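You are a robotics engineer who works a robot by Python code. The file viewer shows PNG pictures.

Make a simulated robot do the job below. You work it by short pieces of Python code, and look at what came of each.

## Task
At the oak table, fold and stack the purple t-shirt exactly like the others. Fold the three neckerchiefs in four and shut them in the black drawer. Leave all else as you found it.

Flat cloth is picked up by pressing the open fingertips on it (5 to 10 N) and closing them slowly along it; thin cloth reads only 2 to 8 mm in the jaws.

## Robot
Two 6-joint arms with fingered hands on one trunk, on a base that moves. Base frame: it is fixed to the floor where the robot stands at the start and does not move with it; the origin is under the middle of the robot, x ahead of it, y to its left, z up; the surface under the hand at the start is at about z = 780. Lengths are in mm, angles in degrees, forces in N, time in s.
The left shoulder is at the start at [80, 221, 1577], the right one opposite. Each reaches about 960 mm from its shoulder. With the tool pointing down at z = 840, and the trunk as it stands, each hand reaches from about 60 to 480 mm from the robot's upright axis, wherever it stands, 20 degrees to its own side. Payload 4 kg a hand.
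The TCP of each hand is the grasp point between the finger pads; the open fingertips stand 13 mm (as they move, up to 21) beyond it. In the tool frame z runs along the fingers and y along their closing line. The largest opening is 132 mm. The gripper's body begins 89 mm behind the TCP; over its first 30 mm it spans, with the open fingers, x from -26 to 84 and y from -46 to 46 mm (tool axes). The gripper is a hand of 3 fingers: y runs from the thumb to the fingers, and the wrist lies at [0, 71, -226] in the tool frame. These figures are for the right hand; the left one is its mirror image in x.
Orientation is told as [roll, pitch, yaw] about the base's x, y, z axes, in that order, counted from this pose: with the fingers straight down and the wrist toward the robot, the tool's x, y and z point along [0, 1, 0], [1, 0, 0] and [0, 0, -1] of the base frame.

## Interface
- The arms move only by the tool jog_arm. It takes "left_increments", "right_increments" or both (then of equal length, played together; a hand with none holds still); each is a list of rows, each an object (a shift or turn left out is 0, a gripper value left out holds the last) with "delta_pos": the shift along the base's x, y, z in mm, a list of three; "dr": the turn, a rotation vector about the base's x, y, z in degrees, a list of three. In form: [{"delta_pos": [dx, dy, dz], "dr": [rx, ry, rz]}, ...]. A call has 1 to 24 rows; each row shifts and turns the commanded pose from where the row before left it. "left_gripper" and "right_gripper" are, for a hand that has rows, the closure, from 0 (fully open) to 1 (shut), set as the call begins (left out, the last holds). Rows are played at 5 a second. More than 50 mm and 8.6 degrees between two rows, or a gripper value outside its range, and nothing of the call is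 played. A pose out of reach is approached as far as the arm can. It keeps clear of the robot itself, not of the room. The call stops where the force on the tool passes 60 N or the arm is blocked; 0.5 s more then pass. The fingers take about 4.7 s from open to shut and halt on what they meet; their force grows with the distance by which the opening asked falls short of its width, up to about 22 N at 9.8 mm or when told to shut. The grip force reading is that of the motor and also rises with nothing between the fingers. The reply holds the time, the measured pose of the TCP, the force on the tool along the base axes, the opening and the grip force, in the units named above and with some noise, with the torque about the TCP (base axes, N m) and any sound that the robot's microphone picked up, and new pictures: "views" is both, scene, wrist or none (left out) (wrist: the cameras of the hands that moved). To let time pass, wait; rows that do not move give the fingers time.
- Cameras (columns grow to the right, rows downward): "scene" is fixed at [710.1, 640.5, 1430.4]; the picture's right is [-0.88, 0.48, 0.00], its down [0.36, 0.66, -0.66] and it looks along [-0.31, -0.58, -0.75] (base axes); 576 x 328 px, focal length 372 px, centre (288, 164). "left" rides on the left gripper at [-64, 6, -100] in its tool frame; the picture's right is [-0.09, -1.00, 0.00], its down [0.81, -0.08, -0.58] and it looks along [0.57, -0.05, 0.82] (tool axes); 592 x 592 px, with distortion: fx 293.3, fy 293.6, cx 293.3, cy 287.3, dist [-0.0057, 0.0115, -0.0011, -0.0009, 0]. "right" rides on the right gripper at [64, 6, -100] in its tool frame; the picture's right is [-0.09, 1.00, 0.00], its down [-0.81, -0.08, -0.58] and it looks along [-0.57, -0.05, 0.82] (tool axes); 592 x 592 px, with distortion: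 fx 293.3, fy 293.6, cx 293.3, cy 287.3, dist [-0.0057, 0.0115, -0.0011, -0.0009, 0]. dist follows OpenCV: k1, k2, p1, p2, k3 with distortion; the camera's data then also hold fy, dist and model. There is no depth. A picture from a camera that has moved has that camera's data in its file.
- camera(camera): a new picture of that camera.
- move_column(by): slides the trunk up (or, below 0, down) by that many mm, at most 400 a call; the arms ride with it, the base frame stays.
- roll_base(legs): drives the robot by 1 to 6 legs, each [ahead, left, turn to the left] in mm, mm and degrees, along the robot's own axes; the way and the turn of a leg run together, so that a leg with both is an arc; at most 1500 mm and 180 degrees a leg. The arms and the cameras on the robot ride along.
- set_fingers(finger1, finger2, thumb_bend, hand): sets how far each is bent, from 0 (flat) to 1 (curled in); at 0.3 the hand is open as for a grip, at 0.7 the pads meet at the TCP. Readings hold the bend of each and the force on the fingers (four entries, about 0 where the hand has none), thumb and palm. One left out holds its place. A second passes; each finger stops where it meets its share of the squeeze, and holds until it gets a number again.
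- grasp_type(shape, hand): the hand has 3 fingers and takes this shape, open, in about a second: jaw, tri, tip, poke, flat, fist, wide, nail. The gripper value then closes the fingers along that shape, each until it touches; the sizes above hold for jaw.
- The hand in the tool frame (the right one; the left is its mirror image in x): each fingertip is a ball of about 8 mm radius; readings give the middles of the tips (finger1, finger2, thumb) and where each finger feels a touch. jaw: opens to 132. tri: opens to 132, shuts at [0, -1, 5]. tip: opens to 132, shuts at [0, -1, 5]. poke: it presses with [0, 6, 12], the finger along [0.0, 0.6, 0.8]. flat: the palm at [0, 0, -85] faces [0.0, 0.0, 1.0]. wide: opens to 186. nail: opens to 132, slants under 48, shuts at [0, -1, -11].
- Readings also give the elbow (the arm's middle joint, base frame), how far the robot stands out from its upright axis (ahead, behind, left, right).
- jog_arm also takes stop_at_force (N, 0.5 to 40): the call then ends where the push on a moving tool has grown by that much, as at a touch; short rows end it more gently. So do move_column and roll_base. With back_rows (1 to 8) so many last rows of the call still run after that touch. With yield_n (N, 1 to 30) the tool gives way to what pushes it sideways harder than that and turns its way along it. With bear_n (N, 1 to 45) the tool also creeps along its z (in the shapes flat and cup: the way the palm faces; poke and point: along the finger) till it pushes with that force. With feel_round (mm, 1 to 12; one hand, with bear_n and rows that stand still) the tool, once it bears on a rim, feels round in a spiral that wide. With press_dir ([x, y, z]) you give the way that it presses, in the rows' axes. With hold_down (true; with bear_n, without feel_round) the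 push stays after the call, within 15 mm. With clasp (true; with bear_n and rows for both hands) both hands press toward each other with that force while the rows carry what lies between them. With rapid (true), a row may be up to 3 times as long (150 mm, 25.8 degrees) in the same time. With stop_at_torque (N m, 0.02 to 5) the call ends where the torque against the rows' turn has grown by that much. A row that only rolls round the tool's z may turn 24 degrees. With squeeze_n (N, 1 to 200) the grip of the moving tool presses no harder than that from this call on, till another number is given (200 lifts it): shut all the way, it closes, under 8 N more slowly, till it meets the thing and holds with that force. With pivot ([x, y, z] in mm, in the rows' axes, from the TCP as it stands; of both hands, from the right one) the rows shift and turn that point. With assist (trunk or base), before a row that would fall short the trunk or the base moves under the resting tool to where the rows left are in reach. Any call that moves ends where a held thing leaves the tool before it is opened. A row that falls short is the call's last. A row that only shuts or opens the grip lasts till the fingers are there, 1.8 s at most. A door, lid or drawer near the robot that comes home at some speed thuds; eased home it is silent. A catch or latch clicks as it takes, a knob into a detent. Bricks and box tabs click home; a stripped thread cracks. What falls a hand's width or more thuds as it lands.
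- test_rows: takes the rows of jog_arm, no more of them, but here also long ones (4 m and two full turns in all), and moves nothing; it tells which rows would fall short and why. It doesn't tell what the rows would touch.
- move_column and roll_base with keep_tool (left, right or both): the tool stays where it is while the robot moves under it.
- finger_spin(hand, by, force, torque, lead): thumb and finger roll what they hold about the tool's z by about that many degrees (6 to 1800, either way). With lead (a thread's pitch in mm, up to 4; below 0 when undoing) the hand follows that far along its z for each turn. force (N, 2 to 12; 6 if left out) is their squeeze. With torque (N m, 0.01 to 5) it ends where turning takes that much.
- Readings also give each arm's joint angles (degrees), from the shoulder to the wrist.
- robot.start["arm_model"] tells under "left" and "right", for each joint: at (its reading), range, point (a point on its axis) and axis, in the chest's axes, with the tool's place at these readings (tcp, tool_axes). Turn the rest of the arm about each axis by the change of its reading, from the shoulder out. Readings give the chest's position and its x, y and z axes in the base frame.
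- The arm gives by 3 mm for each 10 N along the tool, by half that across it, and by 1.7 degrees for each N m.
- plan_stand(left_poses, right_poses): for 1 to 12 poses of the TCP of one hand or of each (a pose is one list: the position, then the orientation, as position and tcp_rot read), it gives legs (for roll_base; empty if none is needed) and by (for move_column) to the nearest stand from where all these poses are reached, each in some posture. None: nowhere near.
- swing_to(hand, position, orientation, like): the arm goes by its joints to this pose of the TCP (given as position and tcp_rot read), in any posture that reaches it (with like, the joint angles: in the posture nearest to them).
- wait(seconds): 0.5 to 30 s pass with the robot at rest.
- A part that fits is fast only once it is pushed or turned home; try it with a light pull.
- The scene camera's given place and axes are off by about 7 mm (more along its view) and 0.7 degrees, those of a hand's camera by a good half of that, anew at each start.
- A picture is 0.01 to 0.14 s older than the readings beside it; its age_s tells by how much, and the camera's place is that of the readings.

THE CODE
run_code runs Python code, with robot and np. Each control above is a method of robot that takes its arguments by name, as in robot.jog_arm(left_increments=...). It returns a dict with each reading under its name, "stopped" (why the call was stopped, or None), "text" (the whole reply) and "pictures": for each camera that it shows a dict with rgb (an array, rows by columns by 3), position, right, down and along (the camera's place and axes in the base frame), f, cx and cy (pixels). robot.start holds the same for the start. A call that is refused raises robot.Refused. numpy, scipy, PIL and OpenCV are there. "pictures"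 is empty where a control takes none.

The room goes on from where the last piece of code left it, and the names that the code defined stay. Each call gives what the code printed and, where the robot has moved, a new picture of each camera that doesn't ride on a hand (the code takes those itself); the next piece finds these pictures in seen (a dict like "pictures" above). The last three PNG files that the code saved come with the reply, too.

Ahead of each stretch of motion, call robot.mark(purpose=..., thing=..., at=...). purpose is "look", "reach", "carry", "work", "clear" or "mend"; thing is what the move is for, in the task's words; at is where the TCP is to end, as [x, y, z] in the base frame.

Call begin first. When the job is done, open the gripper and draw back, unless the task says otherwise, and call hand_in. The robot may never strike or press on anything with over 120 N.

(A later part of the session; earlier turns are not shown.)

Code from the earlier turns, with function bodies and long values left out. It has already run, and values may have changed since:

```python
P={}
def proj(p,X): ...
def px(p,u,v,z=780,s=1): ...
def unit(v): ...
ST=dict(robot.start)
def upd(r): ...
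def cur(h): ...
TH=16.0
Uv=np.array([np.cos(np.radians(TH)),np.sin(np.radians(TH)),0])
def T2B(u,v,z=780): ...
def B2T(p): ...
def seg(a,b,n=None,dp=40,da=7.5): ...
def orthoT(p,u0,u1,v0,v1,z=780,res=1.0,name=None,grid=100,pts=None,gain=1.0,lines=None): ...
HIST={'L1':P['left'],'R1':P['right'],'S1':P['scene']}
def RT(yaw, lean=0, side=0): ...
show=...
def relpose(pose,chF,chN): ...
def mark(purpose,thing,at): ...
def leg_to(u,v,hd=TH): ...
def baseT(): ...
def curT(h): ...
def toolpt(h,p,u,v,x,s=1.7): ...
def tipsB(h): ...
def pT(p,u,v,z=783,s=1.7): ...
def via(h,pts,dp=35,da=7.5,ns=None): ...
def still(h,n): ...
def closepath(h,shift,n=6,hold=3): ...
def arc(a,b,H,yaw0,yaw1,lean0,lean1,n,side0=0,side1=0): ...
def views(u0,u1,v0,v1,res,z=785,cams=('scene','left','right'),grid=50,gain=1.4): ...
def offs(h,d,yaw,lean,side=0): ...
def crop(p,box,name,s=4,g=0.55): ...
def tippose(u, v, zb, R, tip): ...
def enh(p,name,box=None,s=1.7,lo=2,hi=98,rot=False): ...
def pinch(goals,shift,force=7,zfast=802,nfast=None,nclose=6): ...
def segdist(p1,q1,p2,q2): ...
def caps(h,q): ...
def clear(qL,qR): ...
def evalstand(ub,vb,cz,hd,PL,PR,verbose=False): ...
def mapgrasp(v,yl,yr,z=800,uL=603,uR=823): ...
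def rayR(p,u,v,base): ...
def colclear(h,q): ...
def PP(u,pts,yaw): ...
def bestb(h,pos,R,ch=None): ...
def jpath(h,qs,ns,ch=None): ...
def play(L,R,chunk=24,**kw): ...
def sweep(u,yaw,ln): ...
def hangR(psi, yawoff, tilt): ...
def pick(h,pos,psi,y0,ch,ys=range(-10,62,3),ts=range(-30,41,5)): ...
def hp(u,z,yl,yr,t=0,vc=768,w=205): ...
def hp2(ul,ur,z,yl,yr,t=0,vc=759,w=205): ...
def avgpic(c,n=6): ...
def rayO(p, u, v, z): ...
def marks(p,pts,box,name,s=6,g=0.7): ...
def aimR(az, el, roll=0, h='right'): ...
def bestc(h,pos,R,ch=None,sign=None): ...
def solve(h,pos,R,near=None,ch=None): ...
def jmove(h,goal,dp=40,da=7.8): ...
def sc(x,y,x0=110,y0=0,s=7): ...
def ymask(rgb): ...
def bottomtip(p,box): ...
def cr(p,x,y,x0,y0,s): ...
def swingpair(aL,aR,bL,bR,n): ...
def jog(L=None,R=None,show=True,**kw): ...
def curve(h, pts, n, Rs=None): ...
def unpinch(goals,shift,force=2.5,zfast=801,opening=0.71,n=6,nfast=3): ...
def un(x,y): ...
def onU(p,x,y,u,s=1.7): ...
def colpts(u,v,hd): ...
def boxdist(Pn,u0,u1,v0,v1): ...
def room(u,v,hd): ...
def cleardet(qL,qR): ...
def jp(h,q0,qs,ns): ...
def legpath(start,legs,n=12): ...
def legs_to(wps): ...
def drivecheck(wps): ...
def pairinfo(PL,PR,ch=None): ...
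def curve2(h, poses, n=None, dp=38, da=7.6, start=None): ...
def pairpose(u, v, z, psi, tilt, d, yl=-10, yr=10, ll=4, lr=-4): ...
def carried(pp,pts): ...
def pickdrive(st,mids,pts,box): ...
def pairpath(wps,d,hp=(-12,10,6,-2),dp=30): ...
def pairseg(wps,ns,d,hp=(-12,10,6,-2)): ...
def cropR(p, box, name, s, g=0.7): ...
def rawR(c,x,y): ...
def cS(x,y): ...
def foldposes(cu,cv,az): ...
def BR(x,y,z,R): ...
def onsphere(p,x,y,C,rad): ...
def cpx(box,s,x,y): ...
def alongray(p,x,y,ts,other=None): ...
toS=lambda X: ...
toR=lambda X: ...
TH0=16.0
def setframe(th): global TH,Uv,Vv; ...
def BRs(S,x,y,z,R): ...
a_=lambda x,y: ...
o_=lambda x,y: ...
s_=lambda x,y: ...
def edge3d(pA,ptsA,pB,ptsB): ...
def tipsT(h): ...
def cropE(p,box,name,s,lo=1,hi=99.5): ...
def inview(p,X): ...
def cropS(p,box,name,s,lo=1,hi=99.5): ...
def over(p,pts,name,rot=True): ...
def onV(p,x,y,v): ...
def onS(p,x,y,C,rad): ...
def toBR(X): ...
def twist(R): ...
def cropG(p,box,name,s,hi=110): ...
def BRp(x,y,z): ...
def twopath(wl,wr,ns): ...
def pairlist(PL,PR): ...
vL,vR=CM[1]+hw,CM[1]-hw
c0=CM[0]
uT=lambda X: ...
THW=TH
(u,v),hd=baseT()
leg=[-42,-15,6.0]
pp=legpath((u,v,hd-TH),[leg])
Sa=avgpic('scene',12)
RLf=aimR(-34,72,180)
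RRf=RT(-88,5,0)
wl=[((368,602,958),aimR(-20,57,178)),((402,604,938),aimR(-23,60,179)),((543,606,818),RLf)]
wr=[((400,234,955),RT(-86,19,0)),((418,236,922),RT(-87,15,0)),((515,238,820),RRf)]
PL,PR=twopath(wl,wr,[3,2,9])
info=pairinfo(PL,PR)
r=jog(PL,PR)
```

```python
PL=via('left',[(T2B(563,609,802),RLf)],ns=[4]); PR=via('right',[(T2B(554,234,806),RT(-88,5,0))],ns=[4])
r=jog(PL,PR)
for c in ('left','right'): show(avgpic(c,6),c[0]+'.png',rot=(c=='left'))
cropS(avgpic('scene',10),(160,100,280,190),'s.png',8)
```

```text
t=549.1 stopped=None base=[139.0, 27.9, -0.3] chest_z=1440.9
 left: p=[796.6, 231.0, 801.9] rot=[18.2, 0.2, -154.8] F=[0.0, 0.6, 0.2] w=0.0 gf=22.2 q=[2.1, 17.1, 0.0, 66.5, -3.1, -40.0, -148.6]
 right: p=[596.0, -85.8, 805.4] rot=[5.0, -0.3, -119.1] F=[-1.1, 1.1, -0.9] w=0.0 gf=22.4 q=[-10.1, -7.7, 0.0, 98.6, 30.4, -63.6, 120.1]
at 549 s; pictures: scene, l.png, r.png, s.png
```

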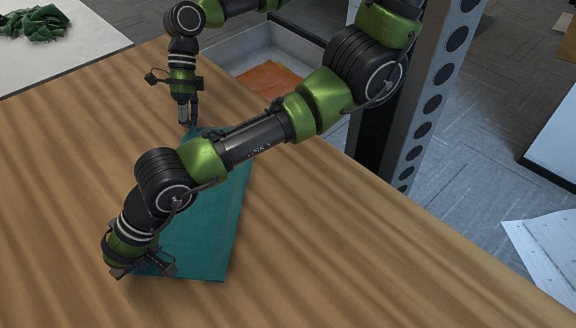

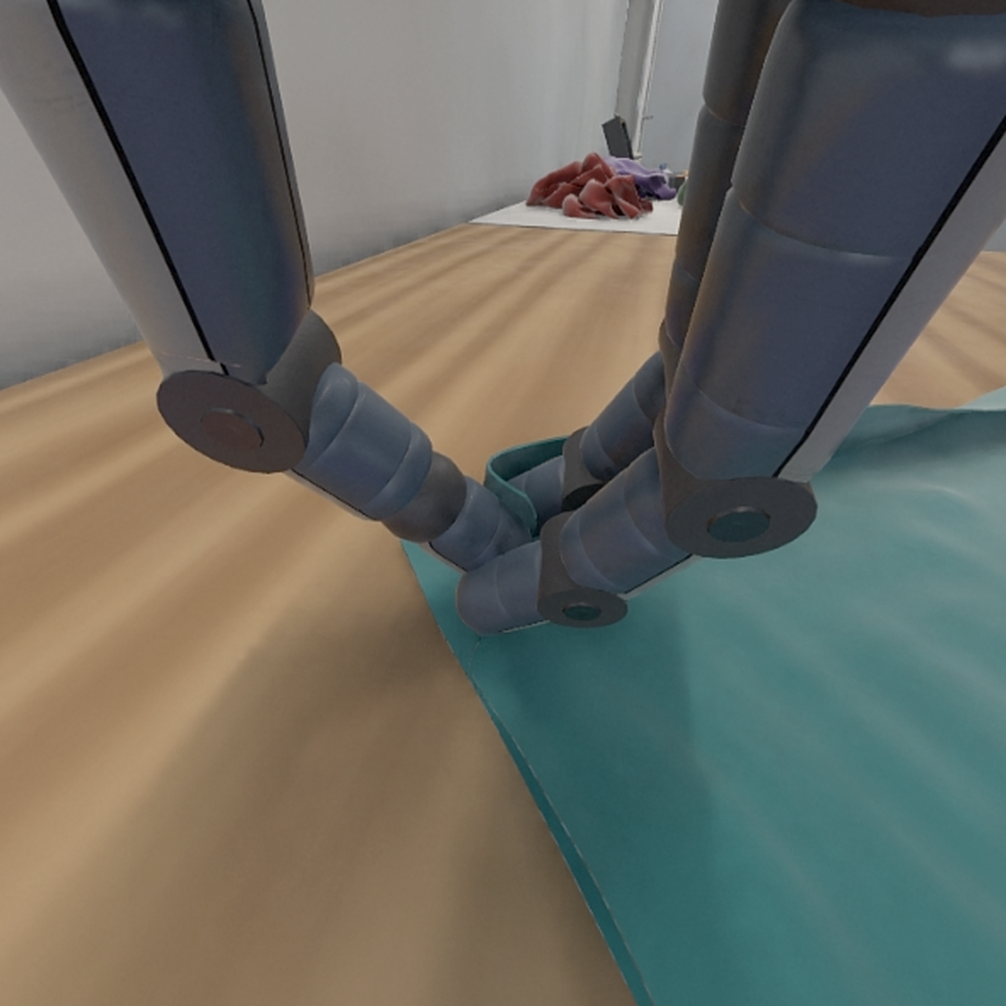

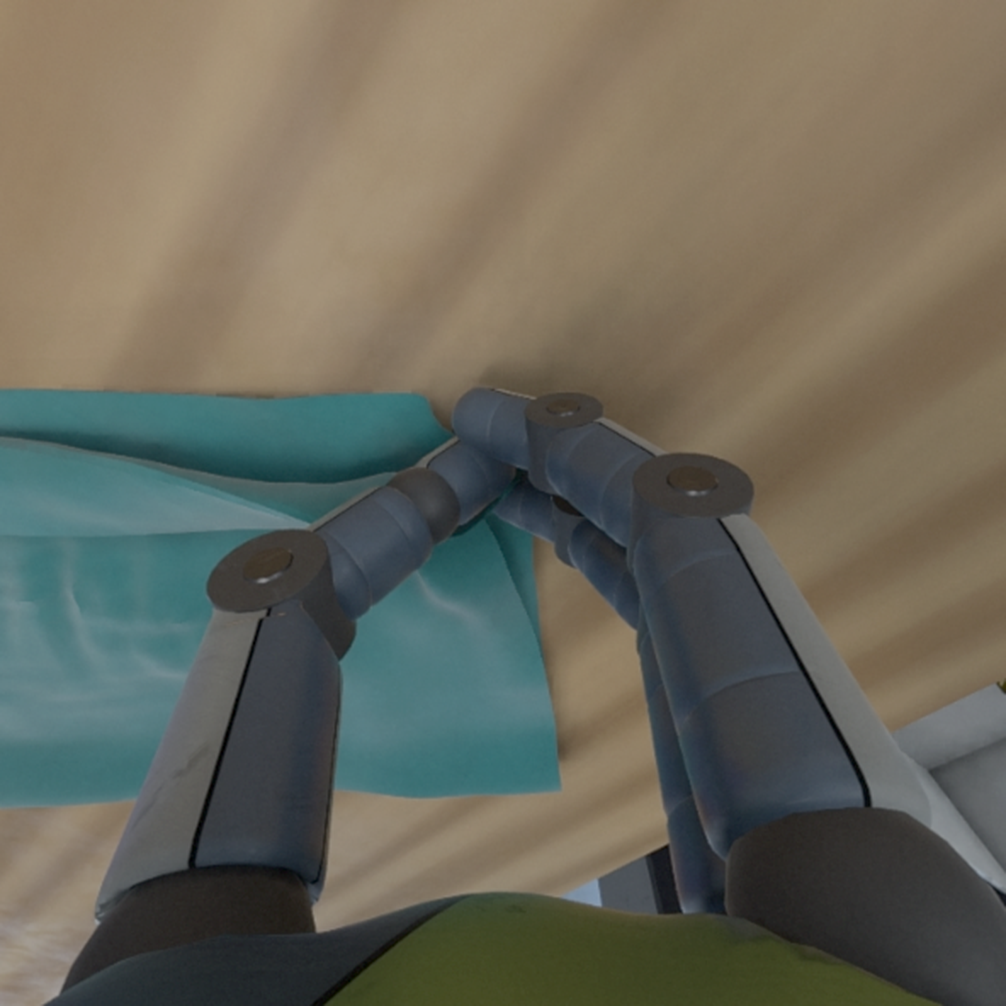

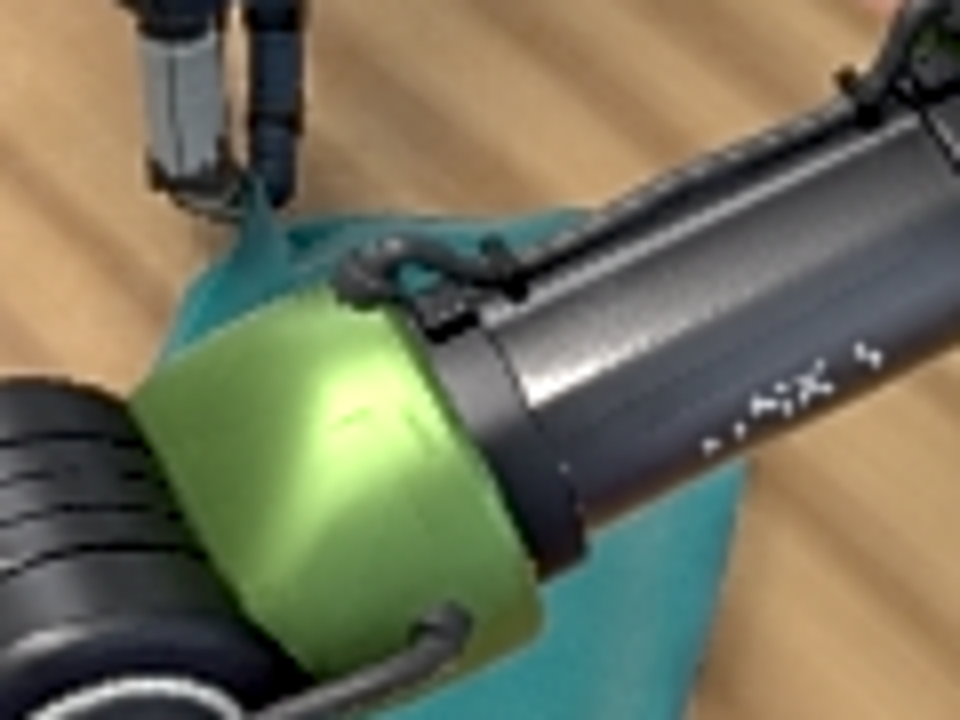

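```python
Ra=P['right']; La=P['left']
for nm,q,zs in [('far',(10,390),[782]),('far',(415,394),[782]),('curl',(10,437),[790,800]),('curl',(250,482),[790,800]),('hem',(10,535),[795,805]),('hem',(300,530),[795,805]),('near',(10,806),[784]),('near',(420,797),[784]),('nearR',(560,790),[784]),('side',(535,540),[782]),('topside',(490,520),[790,800])]:
    print(nm,[pT(Ra,*q,z=z).tolist() for z in zs])
print('left corner',pT(La,*un(402,540),z=782),'hem',[pT(La,*un(*q),z=z).tolist() for q in [(880,405),(1000,400)] for z in (795,805)])
views(350,640,170,680,0.5,z=783,cams=('scene',))
```

```text
far [[573.5, 363.1, 782.0]]
far [[566.8, 255.8, 782.0]]
curl [[563.4, 361.8, 790.0], [567.3, 350.9, 800.0]]
curl [[546.8, 303.5, 790.0], [552.1, 297.4, 800.0]]
hem [[536.1, 372.8, 795.0], [542.6, 360.5, 805.0]]
hem [[533.5, 291.1, 795.0], [540.2, 285.9, 805.0]]
near [[382.0, 467.5, 784.0]]
near [[376.8, 280.2, 784.0]]
nearR [[379.2, 216.3, 784.0]]
side [[517.0, 224.7, 782.0]]
topside [[530.7, 237.9, 790.0], [537.3, 237.3, 800.0]]
left corner [596.  624.9 782. ] hem [[575.5, 428.3, 795.0], [564.1, 456.0, 805.0], [556.1, 376.9, 795.0], [547.1, 411.0, 805.0]]
at 549 s; pictures: o_scene.png
```

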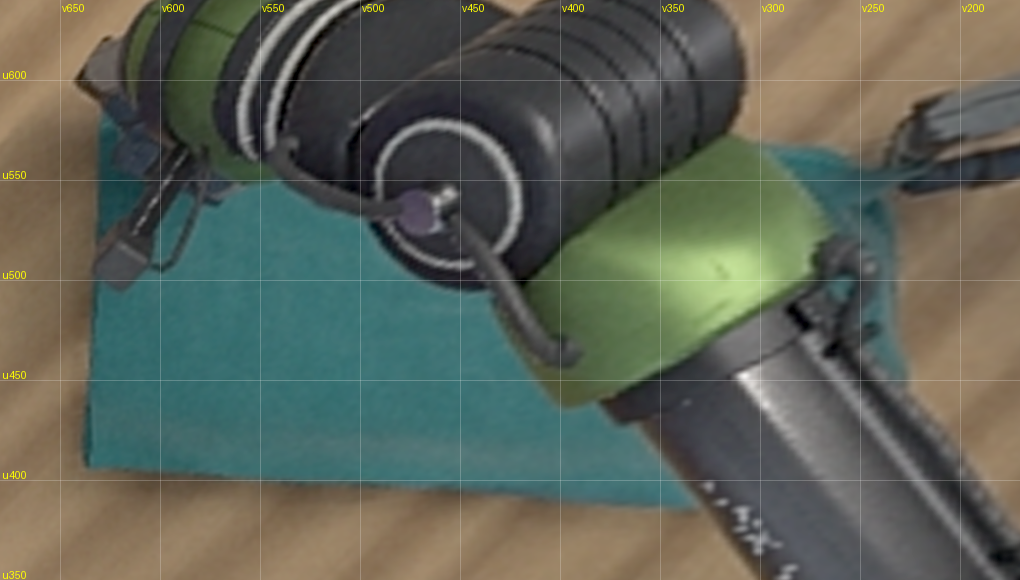

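```python
mark('clear','teal neckerchief',T2B(580,210,840))
TLc,RLc=cur('left'); TRc,RRc=cur('right'); yR=unit(np.r_[RRc[:2,1],0]); yL=unit(np.r_[RLc[:2,1],0]); up=np.array([0,0,1.])
a1,a2,a3=TLc-yL*14+up*1,TLc-yL*26+up*4,TLc-yL*30+up*38
b1,b2,b3=TRc+yR*12+Uv*10,TRc+yR*26+Uv*26+up*2,TRc+yR*28+Uv*32+up*38
PL=seg((TLc,RLc),(a1,RLc),4)+seg((a1,RLc),(a2,RLc),2)+seg((a2,RLc),(a3,RLc),2)
PR=seg((TRc,RRc),(b1,RRc),4)+seg((b1,RRc),(b2,RRc),2)+seg((b2,RRc),(b3,RRc),2)
r=jog(PL,PR,left_gripper=0.71,right_gripper=0.71)
for c in ('left','right'): show(avgpic(c,6),c[0]+'.png',rot=(c=='left'))
```

```text
t=551.3 stopped=None base=[139.0, 27.9, -0.3] chest_z=1440.8
 left: p=[824.8, 243.6, 839.3] rot=[18.2, 0.2, -154.8] F=[0.2, 0.1, -1.2] w=38.9 gf=0.1 q=[3.4, 21.0, 0.0, 67.0, -1.5, -44.4, -150.8]
 right: p=[609.6, -126.6, 843.0] rot=[5.0, 0.2, -119.1] F=[-0.8, -0.6, -0.9] w=38.9 gf=0.1 q=[-2.6, -6.7, 0.0, 103.8, 32.6, -72.6, 116.7]
at 551 s; pictures: scene, l.png, r.png
```

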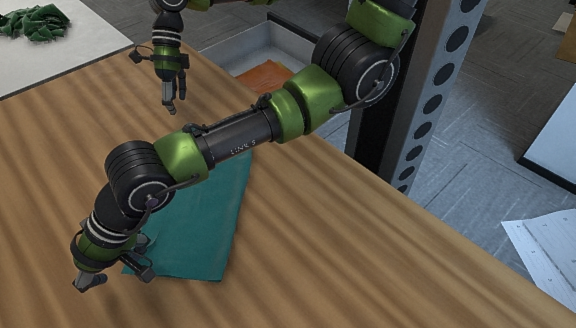

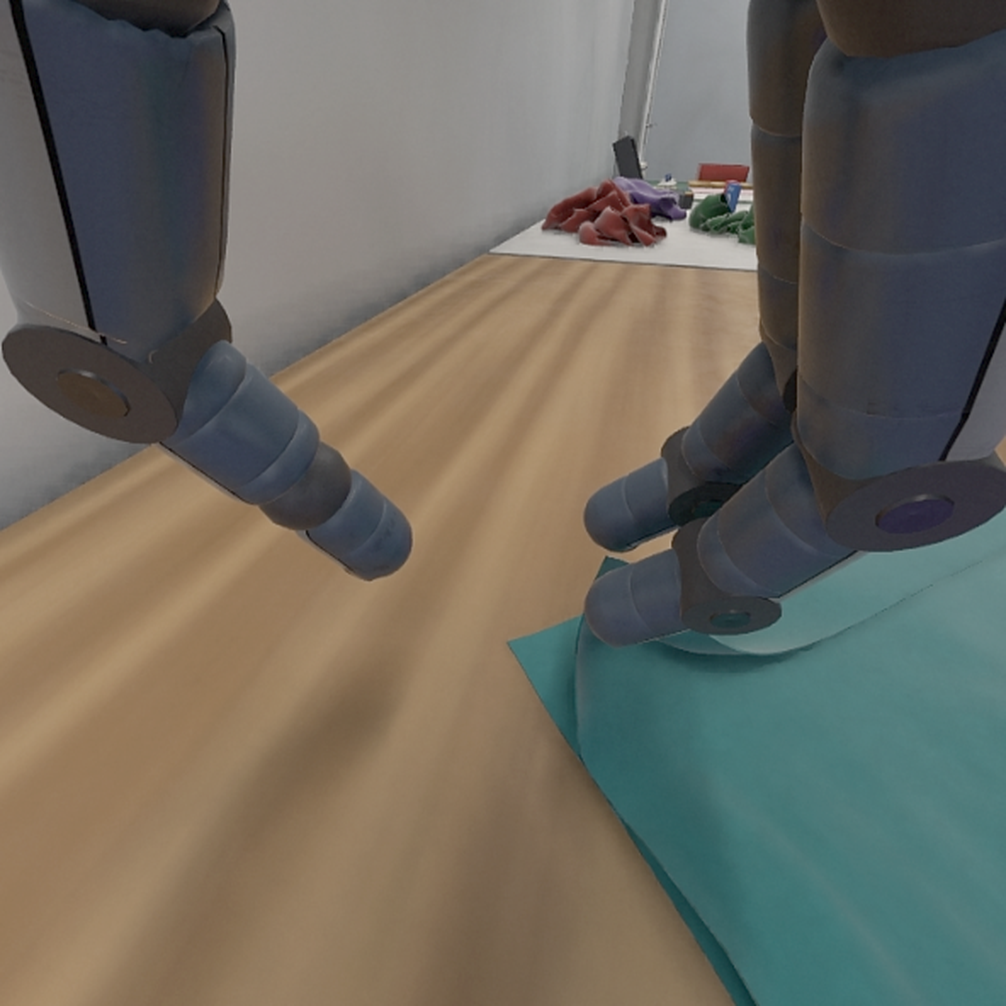

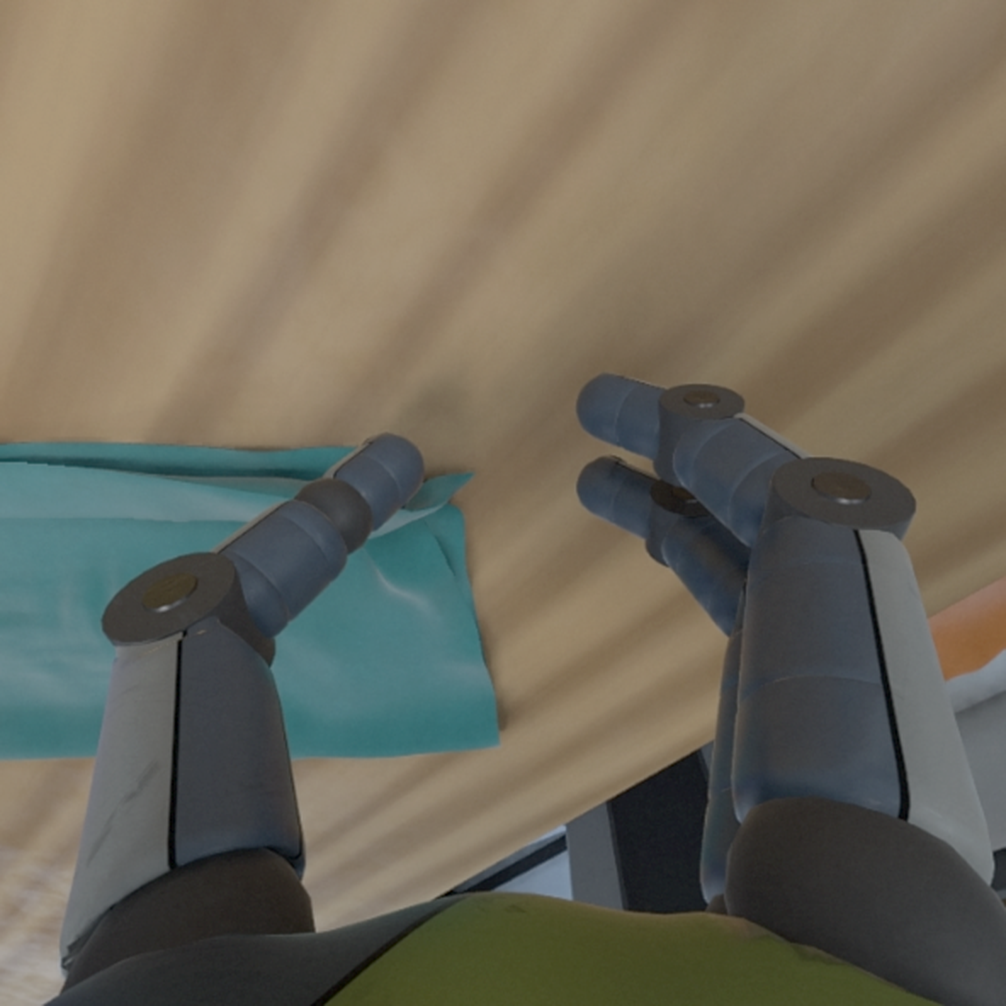

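```python
La=avgpic('left',16); Ra=avgpic('right',16); Sa=avgpic('scene',16); HIST['tLe']=La; HIST['tRe']=Ra
def orthoE(p,u0,u1,v0,v1,z,res,name,grid=20):
    q=dict(p); a=p['rgb'].astype(float); q['rgb']=(255*(a/150).clip(0,1)).astype(np.uint8)
    orthoT(q,u0,u1,v0,v1,z=z,res=res,name=name,grid=grid,gain=1.1)
orthoE(La,480,630,380,660,787,0.25,'l.png'); orthoE(Ra,470,620,200,460,787,0.25,'r.png'); cropS(Sa,(90,200,240,300),'s.png',7)
```

```text
at 551 s; pictures: l.png, r.png, s.png
```

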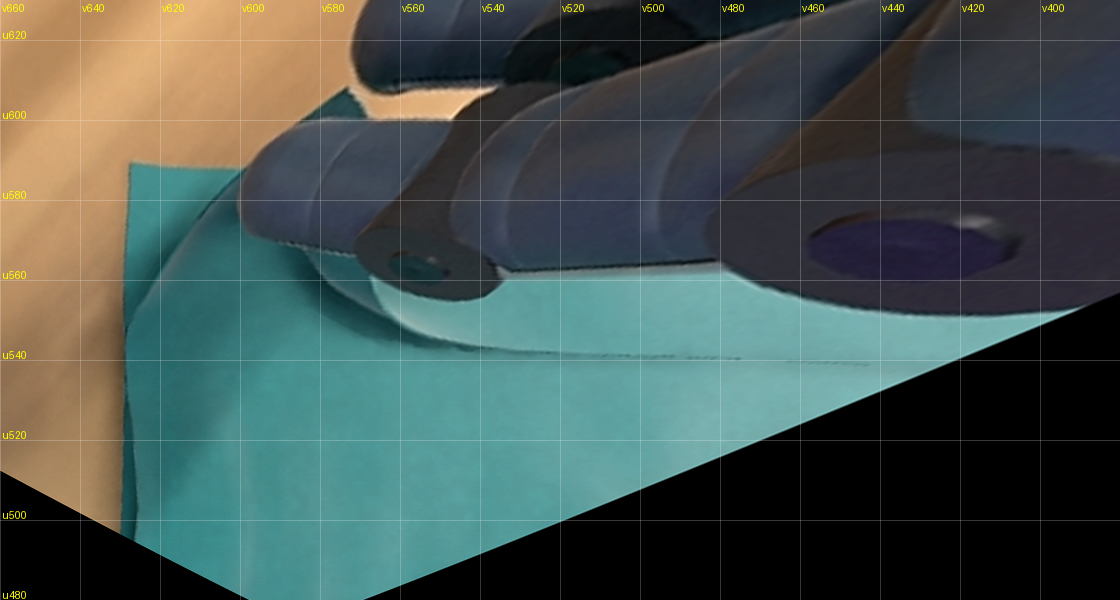

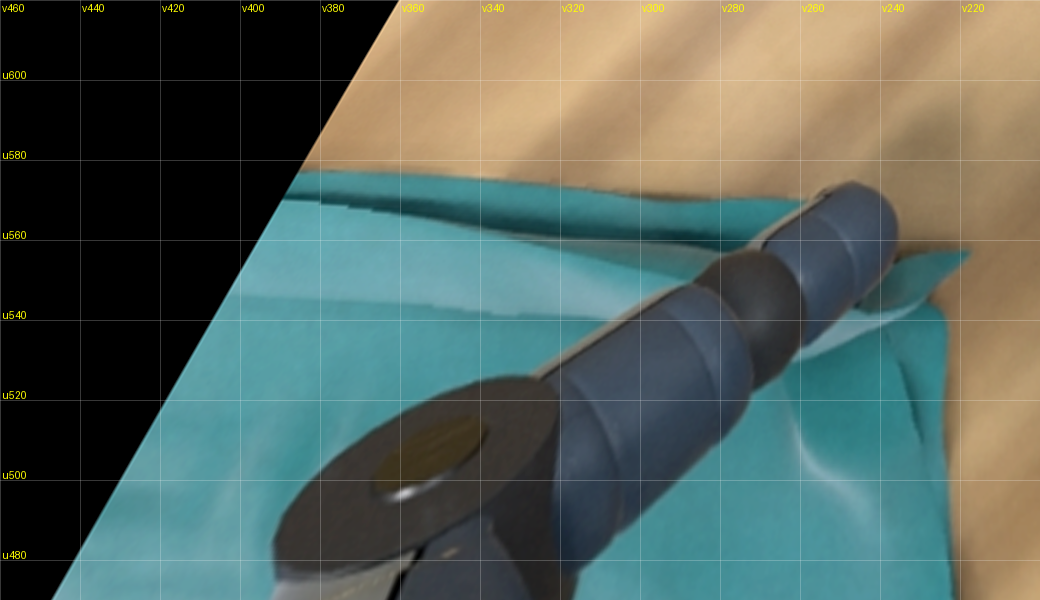

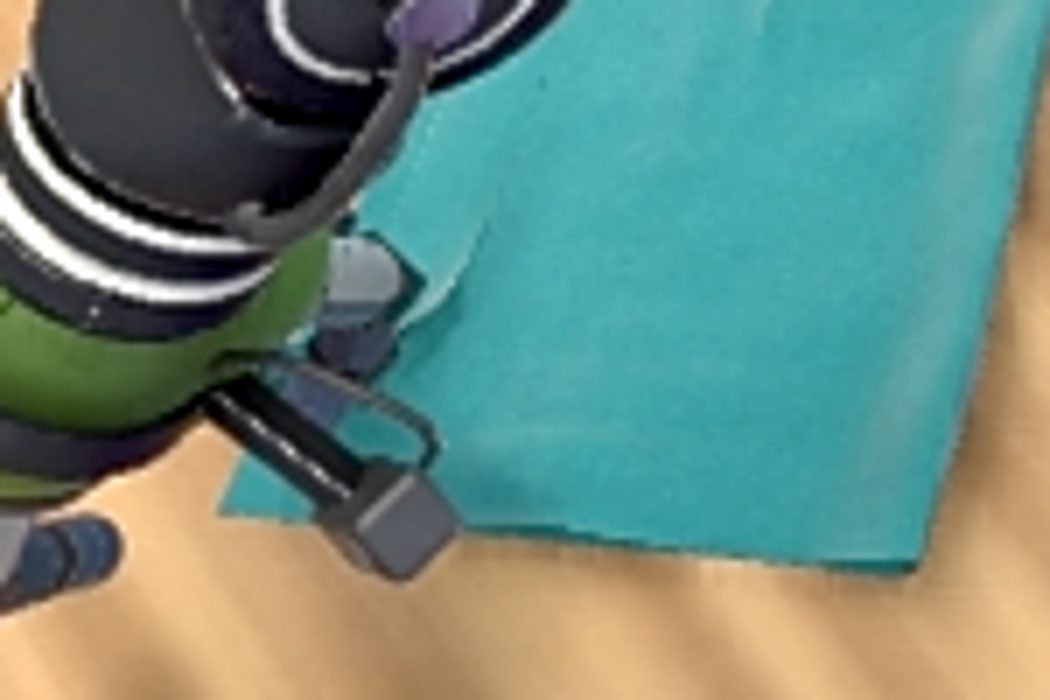

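```python
def tipsW(h): 
    T,R=cur(h); return np.round([B2T(T+R@np.array(t)) for t in ST[h+'_fingertips']],1)
print(tipsW('left'),tipsW('right'),np.round(B2T(La['position'])))
c1=cropG(La,(480,500,860,800),'l.png',5,150)
for z in (795,805,815,825,832): 
    X=px(La,*un(607,557),z,1.7); print(np.round(B2T(X)),np.round((proj(Sa,X)-[90,200]+.5)*7))
```

```text
[[557.8 618.5 830.3]
 [576.1 604.7 838.3]
 [597.8 658.6 835.3]] [[599.9 178.8 839.2]
 [576.9 179.4 836.9]
 [586.3 234.6 838.9]] [500. 680. 914.]
[600. 580. 795.] [256. 324.]
[592. 589. 805.] [265. 335.]
[584. 597. 815.] [274. 346.]
[575. 605. 825.] [283. 358.]
[569. 611. 832.] [290. 367.]
at 551 s; pictures: l.png
```

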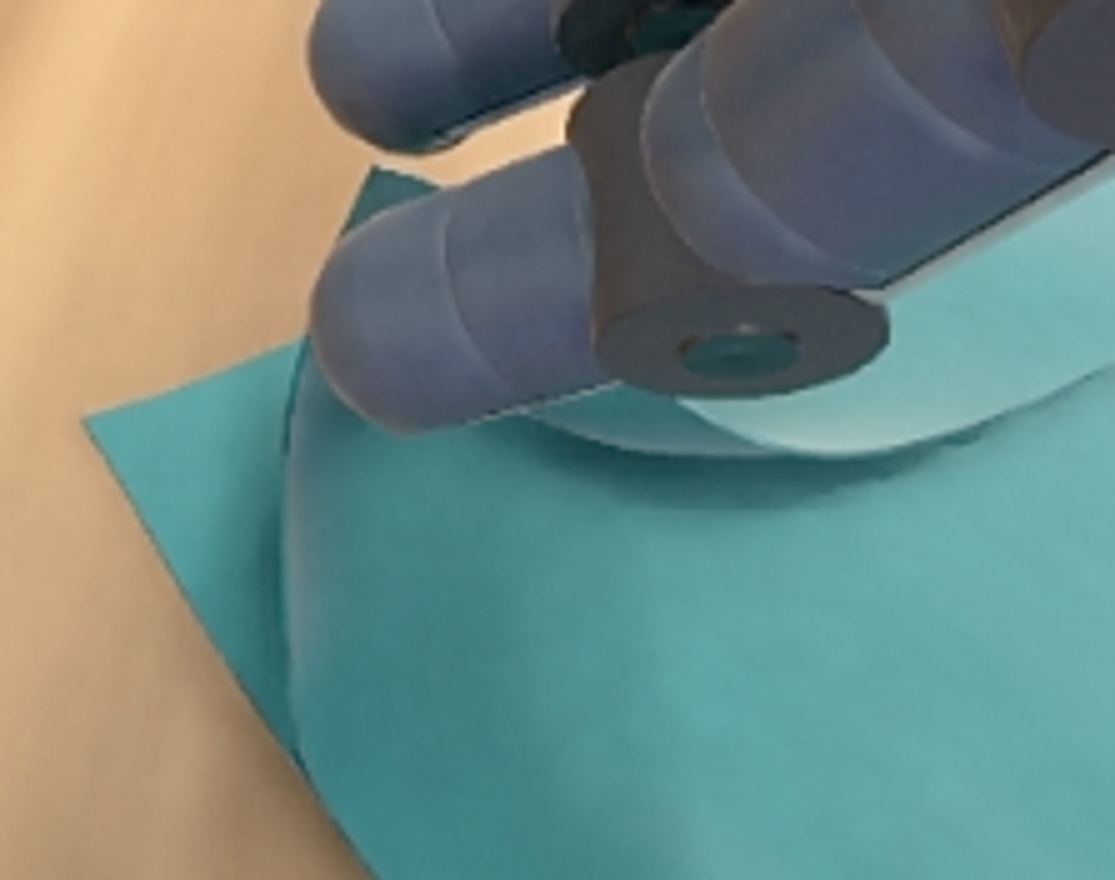

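```python
offL=curT('left')-tipsW('left')[0]; RLc=cur('left')[1]; RRk=RT(-90,1,0)
wl=[(np.array([549,600,803])+offL,RLc),(np.array([556,594,796.5])+offL,RLc),(np.array([604,597,796.5])+offL,RLc),(np.array([610,598,835])+offL,RLc)]
wr=[((540,296,826),RRk),((538,306,802),RRk),((590,306,802),RRk),((596,312,840),RRk)]
PL,PR=twopath(wl,wr,[4,2,6,2])
info=pairinfo(PL,PR); print(info); assert info['margin']>2 and info['clear']>20
mark('work','teal neckerchief',T2B(590,306,802))
r=jog(PL,PR)
La=avgpic('left',8); Ra=avgpic('right',8)
show(La,'l.png'); show(Ra,'r.png',rot=False)
```

```text
{'clear': 101, 'at': 0, 'margin': 21, 'jump': 6, 'qL': [-1, 28, 56, -7, -41, -143], 'qR': [-13, 7, 88, 29, -67, 129], 'step': [36.4, 1.1]}
t=554.7 stopped=None base=[139.0, 27.9, -0.3] chest_z=1440.8
 left: p=[858.4, 199.3, 844.7] rot=[18.2, 0.3, -154.8] F=[0.4, 0.3, 0.7] w=38.9 gf=0.1 q=[-1.5, 27.1, 0.0, 58.5, -6.6, -42.3, -143.5]
 right: p=[671.8, -41.0, 839.9] rot=[1.1, 0.0, -121.3] F=[-0.8, -0.3, -1.1] w=38.9 gf=0.1 q=[-13.1, 6.1, 0.0, 89.3, 29.2, -67.2, 129.3]
at 555 s; pictures: scene, l.png, r.png
```

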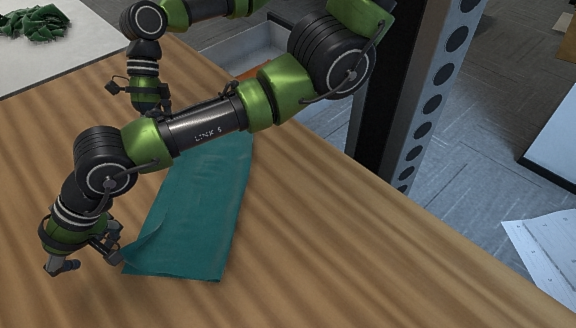

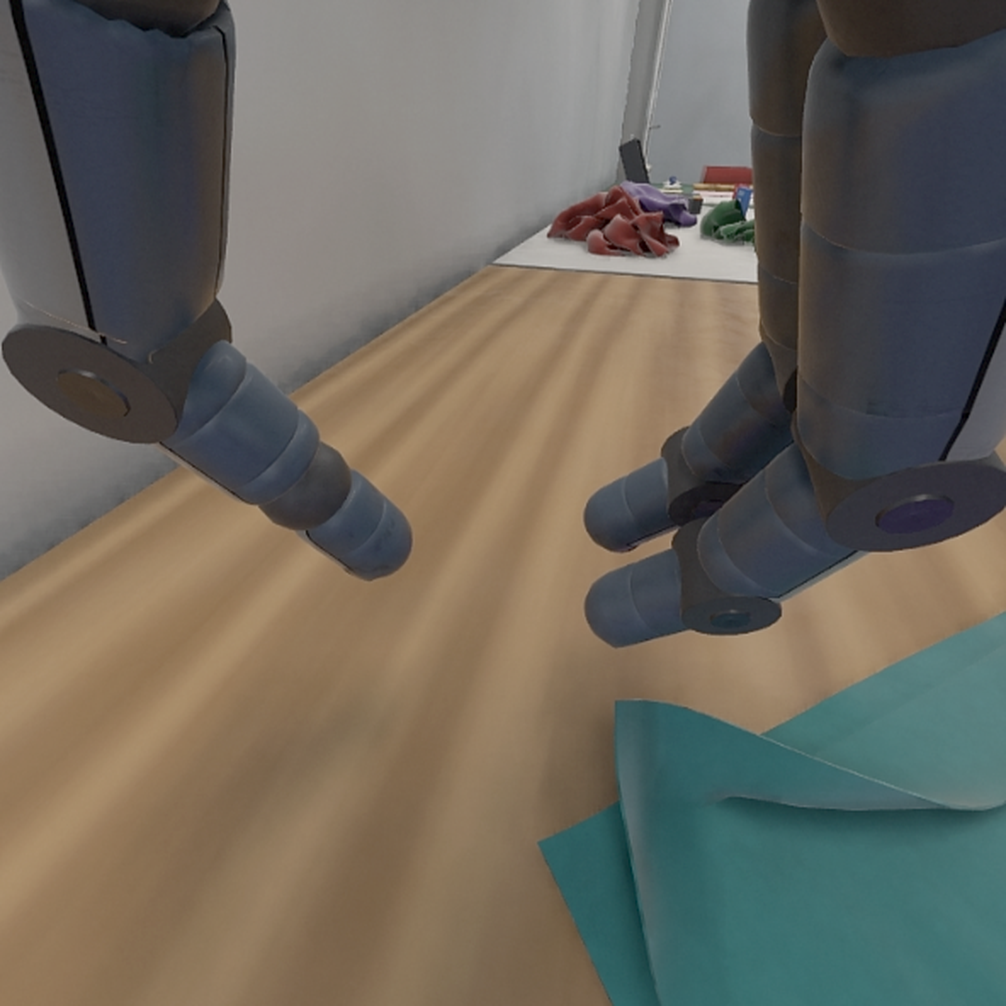

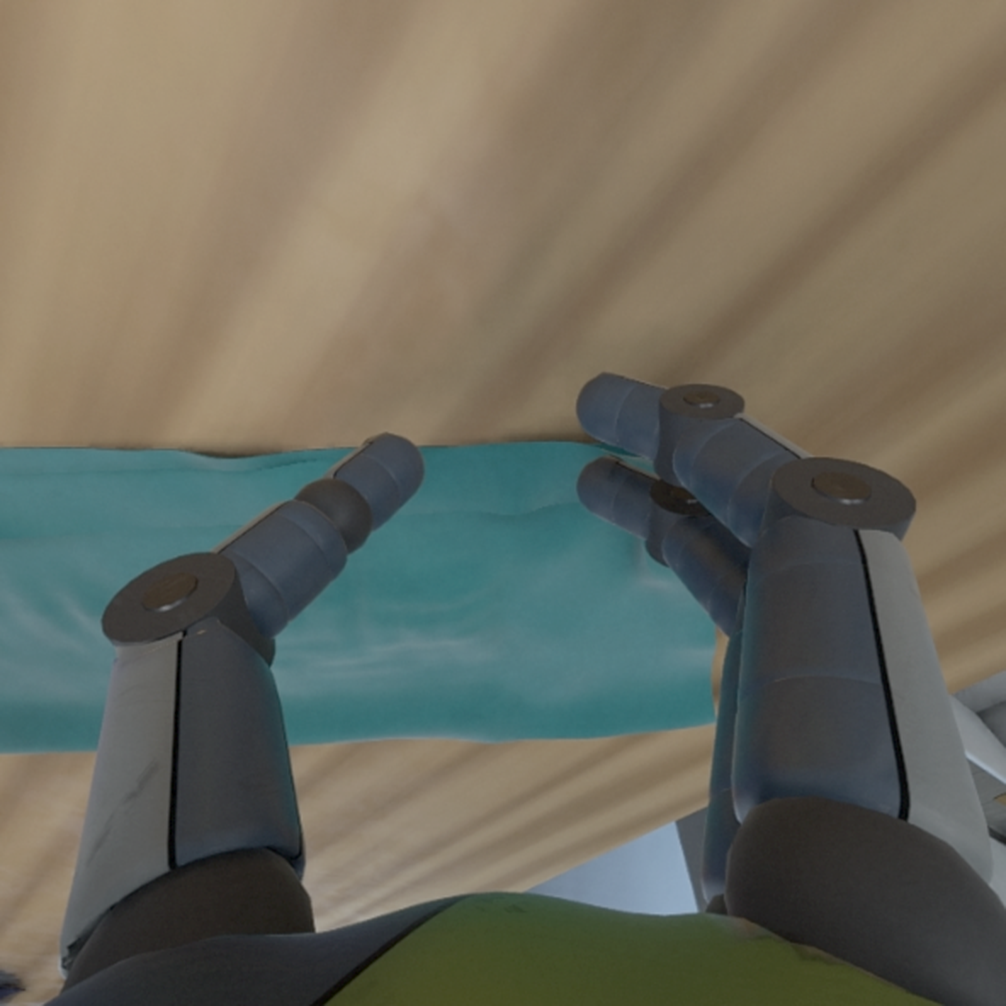

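```python
La=avgpic('left',16); Ra=avgpic('right',16); Sa=avgpic('scene',16)
orthoE(La,500,650,400,660,785,0.25,'l.png'); orthoE(Ra,350,620,200,520,785,0.32,'r.png'); orthoE(Sa,350,640,190,670,785,0.45,'s.png',grid=50)
```

```text
at 555 s; pictures: l.png, r.png, s.png
```

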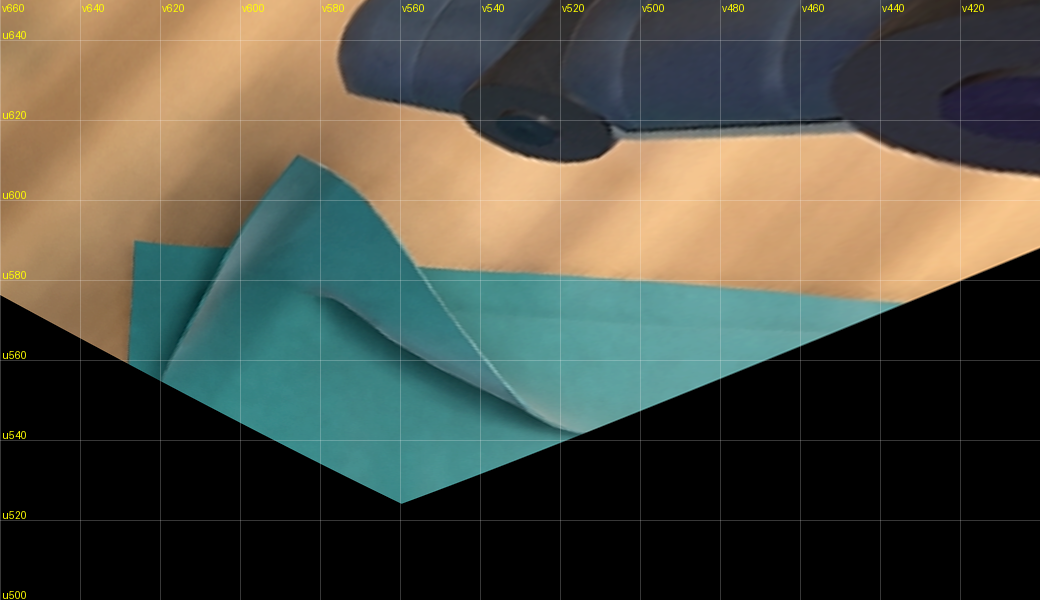

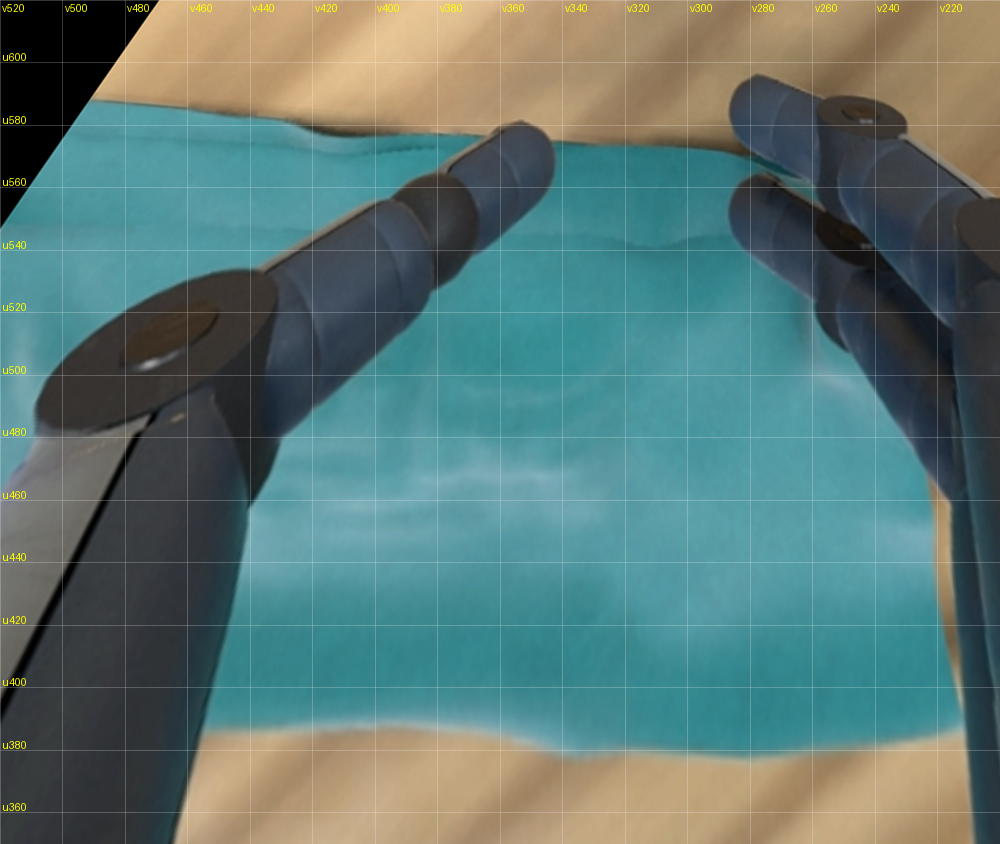

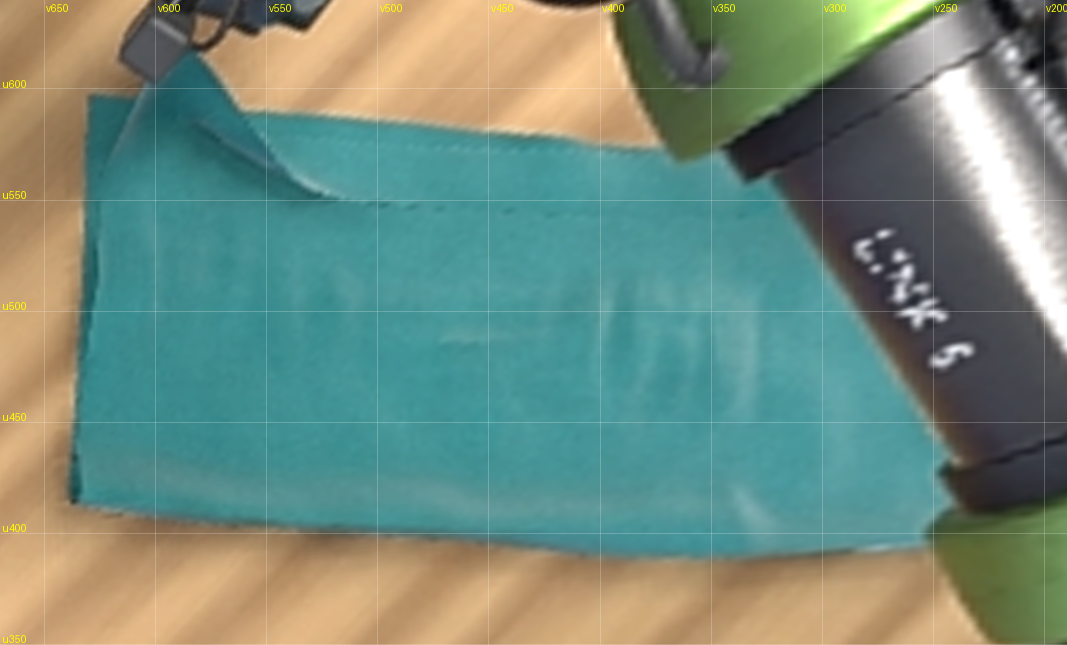

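```python
RLp=RT(-102,4,0); RRk=RT(-97,-8,0); op=0.35
hwid=(1-op)*132/2+8; print(hwid)
def tcp_for(R,thumb_u,vmid):
    T=T2B(0,vmid,800); t=B2T(T+R@np.array([0,-hwid,5])); f=B2T(T+R@np.array([12,hwid,5])); g=B2T(T+R@np.array([-12,hwid,5]))
    print(np.round(t,1),np.round(f,1),np.round(g,1)); return thumb_u-t[0]
uk=tcp_for(RRk,552,425); print(uk)
PL=curve2('left',[((520,545,872),RT(-112,8,0)),((412,428,850),RLp),((409,425,803),RLp)],n=13)
PR=curve2('right',[((585,360,850),RT(-93,-3,0)),((uk+3,420,842),RRk),((uk,425,812),RRk)],n=13)
print(pairinfo(PL,PR),pairlist(PL,PR))
PR2=seg(PR[-1],(T2B(uk,425,797),RRk),2)+seg((T2B(uk,425,797),RRk),(T2B(uk+58,425,797),RRk),4)
print(pairinfo(PL+[PL[-1]]*6,PR+PR2))
```

```text
50.9
[  5.4 475.5 794.2] [  5.  373.  794.3] [-18.6 375.9 797.6]
546.55308455077
{'clear': 31, 'at': 11, 'margin': 24, 'jump': 8, 'qL': [-25, -9, 99, -39, -76, -101], 'qR': [-24, 19, 67, 28, -56, 146], 'step': [33.4, 3.2]} [(162, 184, 32, 41, -48), (142, 192, 36, 39, -53), (123, 199, 39, 37, -57), (100, 206, 42, 35, -61), (76, 186, 45, 33, -65), (58, 164, 47, 31, -68), (44, 140, 44, 29, -71), (36, 116, 41, 27, -74), (35, 97, 38, 26, -77), (38, 84, 35, 24, -80), (33, 79, 34, 24, -81), (31, 77, 35, 25, -80), (33, 78, 39, 26, -76)]
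{'clear': 31, 'at': 11, 'margin': 24, 'jump': 8, 'qL': [-25, -9, 99, -39, -76, -101], 'qR': [-19, 27, 52, 33, -52, 136], 'step': [33.4, 3.2]}
at 555 s; pictures: none, as the robot has not moved
```

```python
mark('reach','teal neckerchief',T2B(409,425,797))
r=jog(PL,PR,right_gripper=op)
r=jog(still('left',4),None,bear_n=8,press_dir=[0,0,-1],hold_down=True)
print(tipsW('left'),tipsW('right'))
La=avgpic('left',8); Ra=avgpic('right',8)
show(La,'l.png'); show(Ra,'r.png',rot=False); orthoE(Ra,480,620,300,560,785,0.25,'o.png')
```

```text
t=558.0 stopped=None base=[139.0, 27.9, -0.3] chest_z=1440.9
 left: p=[569.6, 153.1, 802.8] rot=[3.8, 0.8, -133.2] F=[0.0, -0.1, -0.1] w=38.9 gf=0.0 q=[-25.5, -9.3, 0.0, 99.4, -38.9, -75.8, -101.3]
 right: p=[687.0, 82.1, 812.3] rot=[-8.1, -1.2, -127.8] F=[0.1, -0.5, -0.2] w=84.6 gf=0.1 q=[-24.5, 18.9, 0.0, 67.4, 27.7, -56.3, 145.8]
t=559.5 stopped=None base=[139.0, 27.9, -0.3] chest_z=1441.0
 left: p=[569.5, 152.6, 794.5] rot=[3.8, 0.3, -133.3] F=[-1.1, -0.3, 9.9] w=39.6 gf=0.0 q=[-25.2, -8.9, 0.0, 97.7, -38.5, -74.7, -100.9]
[[391.5 400.6 789.8]
 [415.2 395.5 790.3]
 [415.2 453.8 790.4]] [[550.8 373.6 805.8]
 [527.5 376.5 810.1]
 [551.5 476.9 806.2]]
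at 559 s; pictures: scene, l.png, r.png, o.png
```

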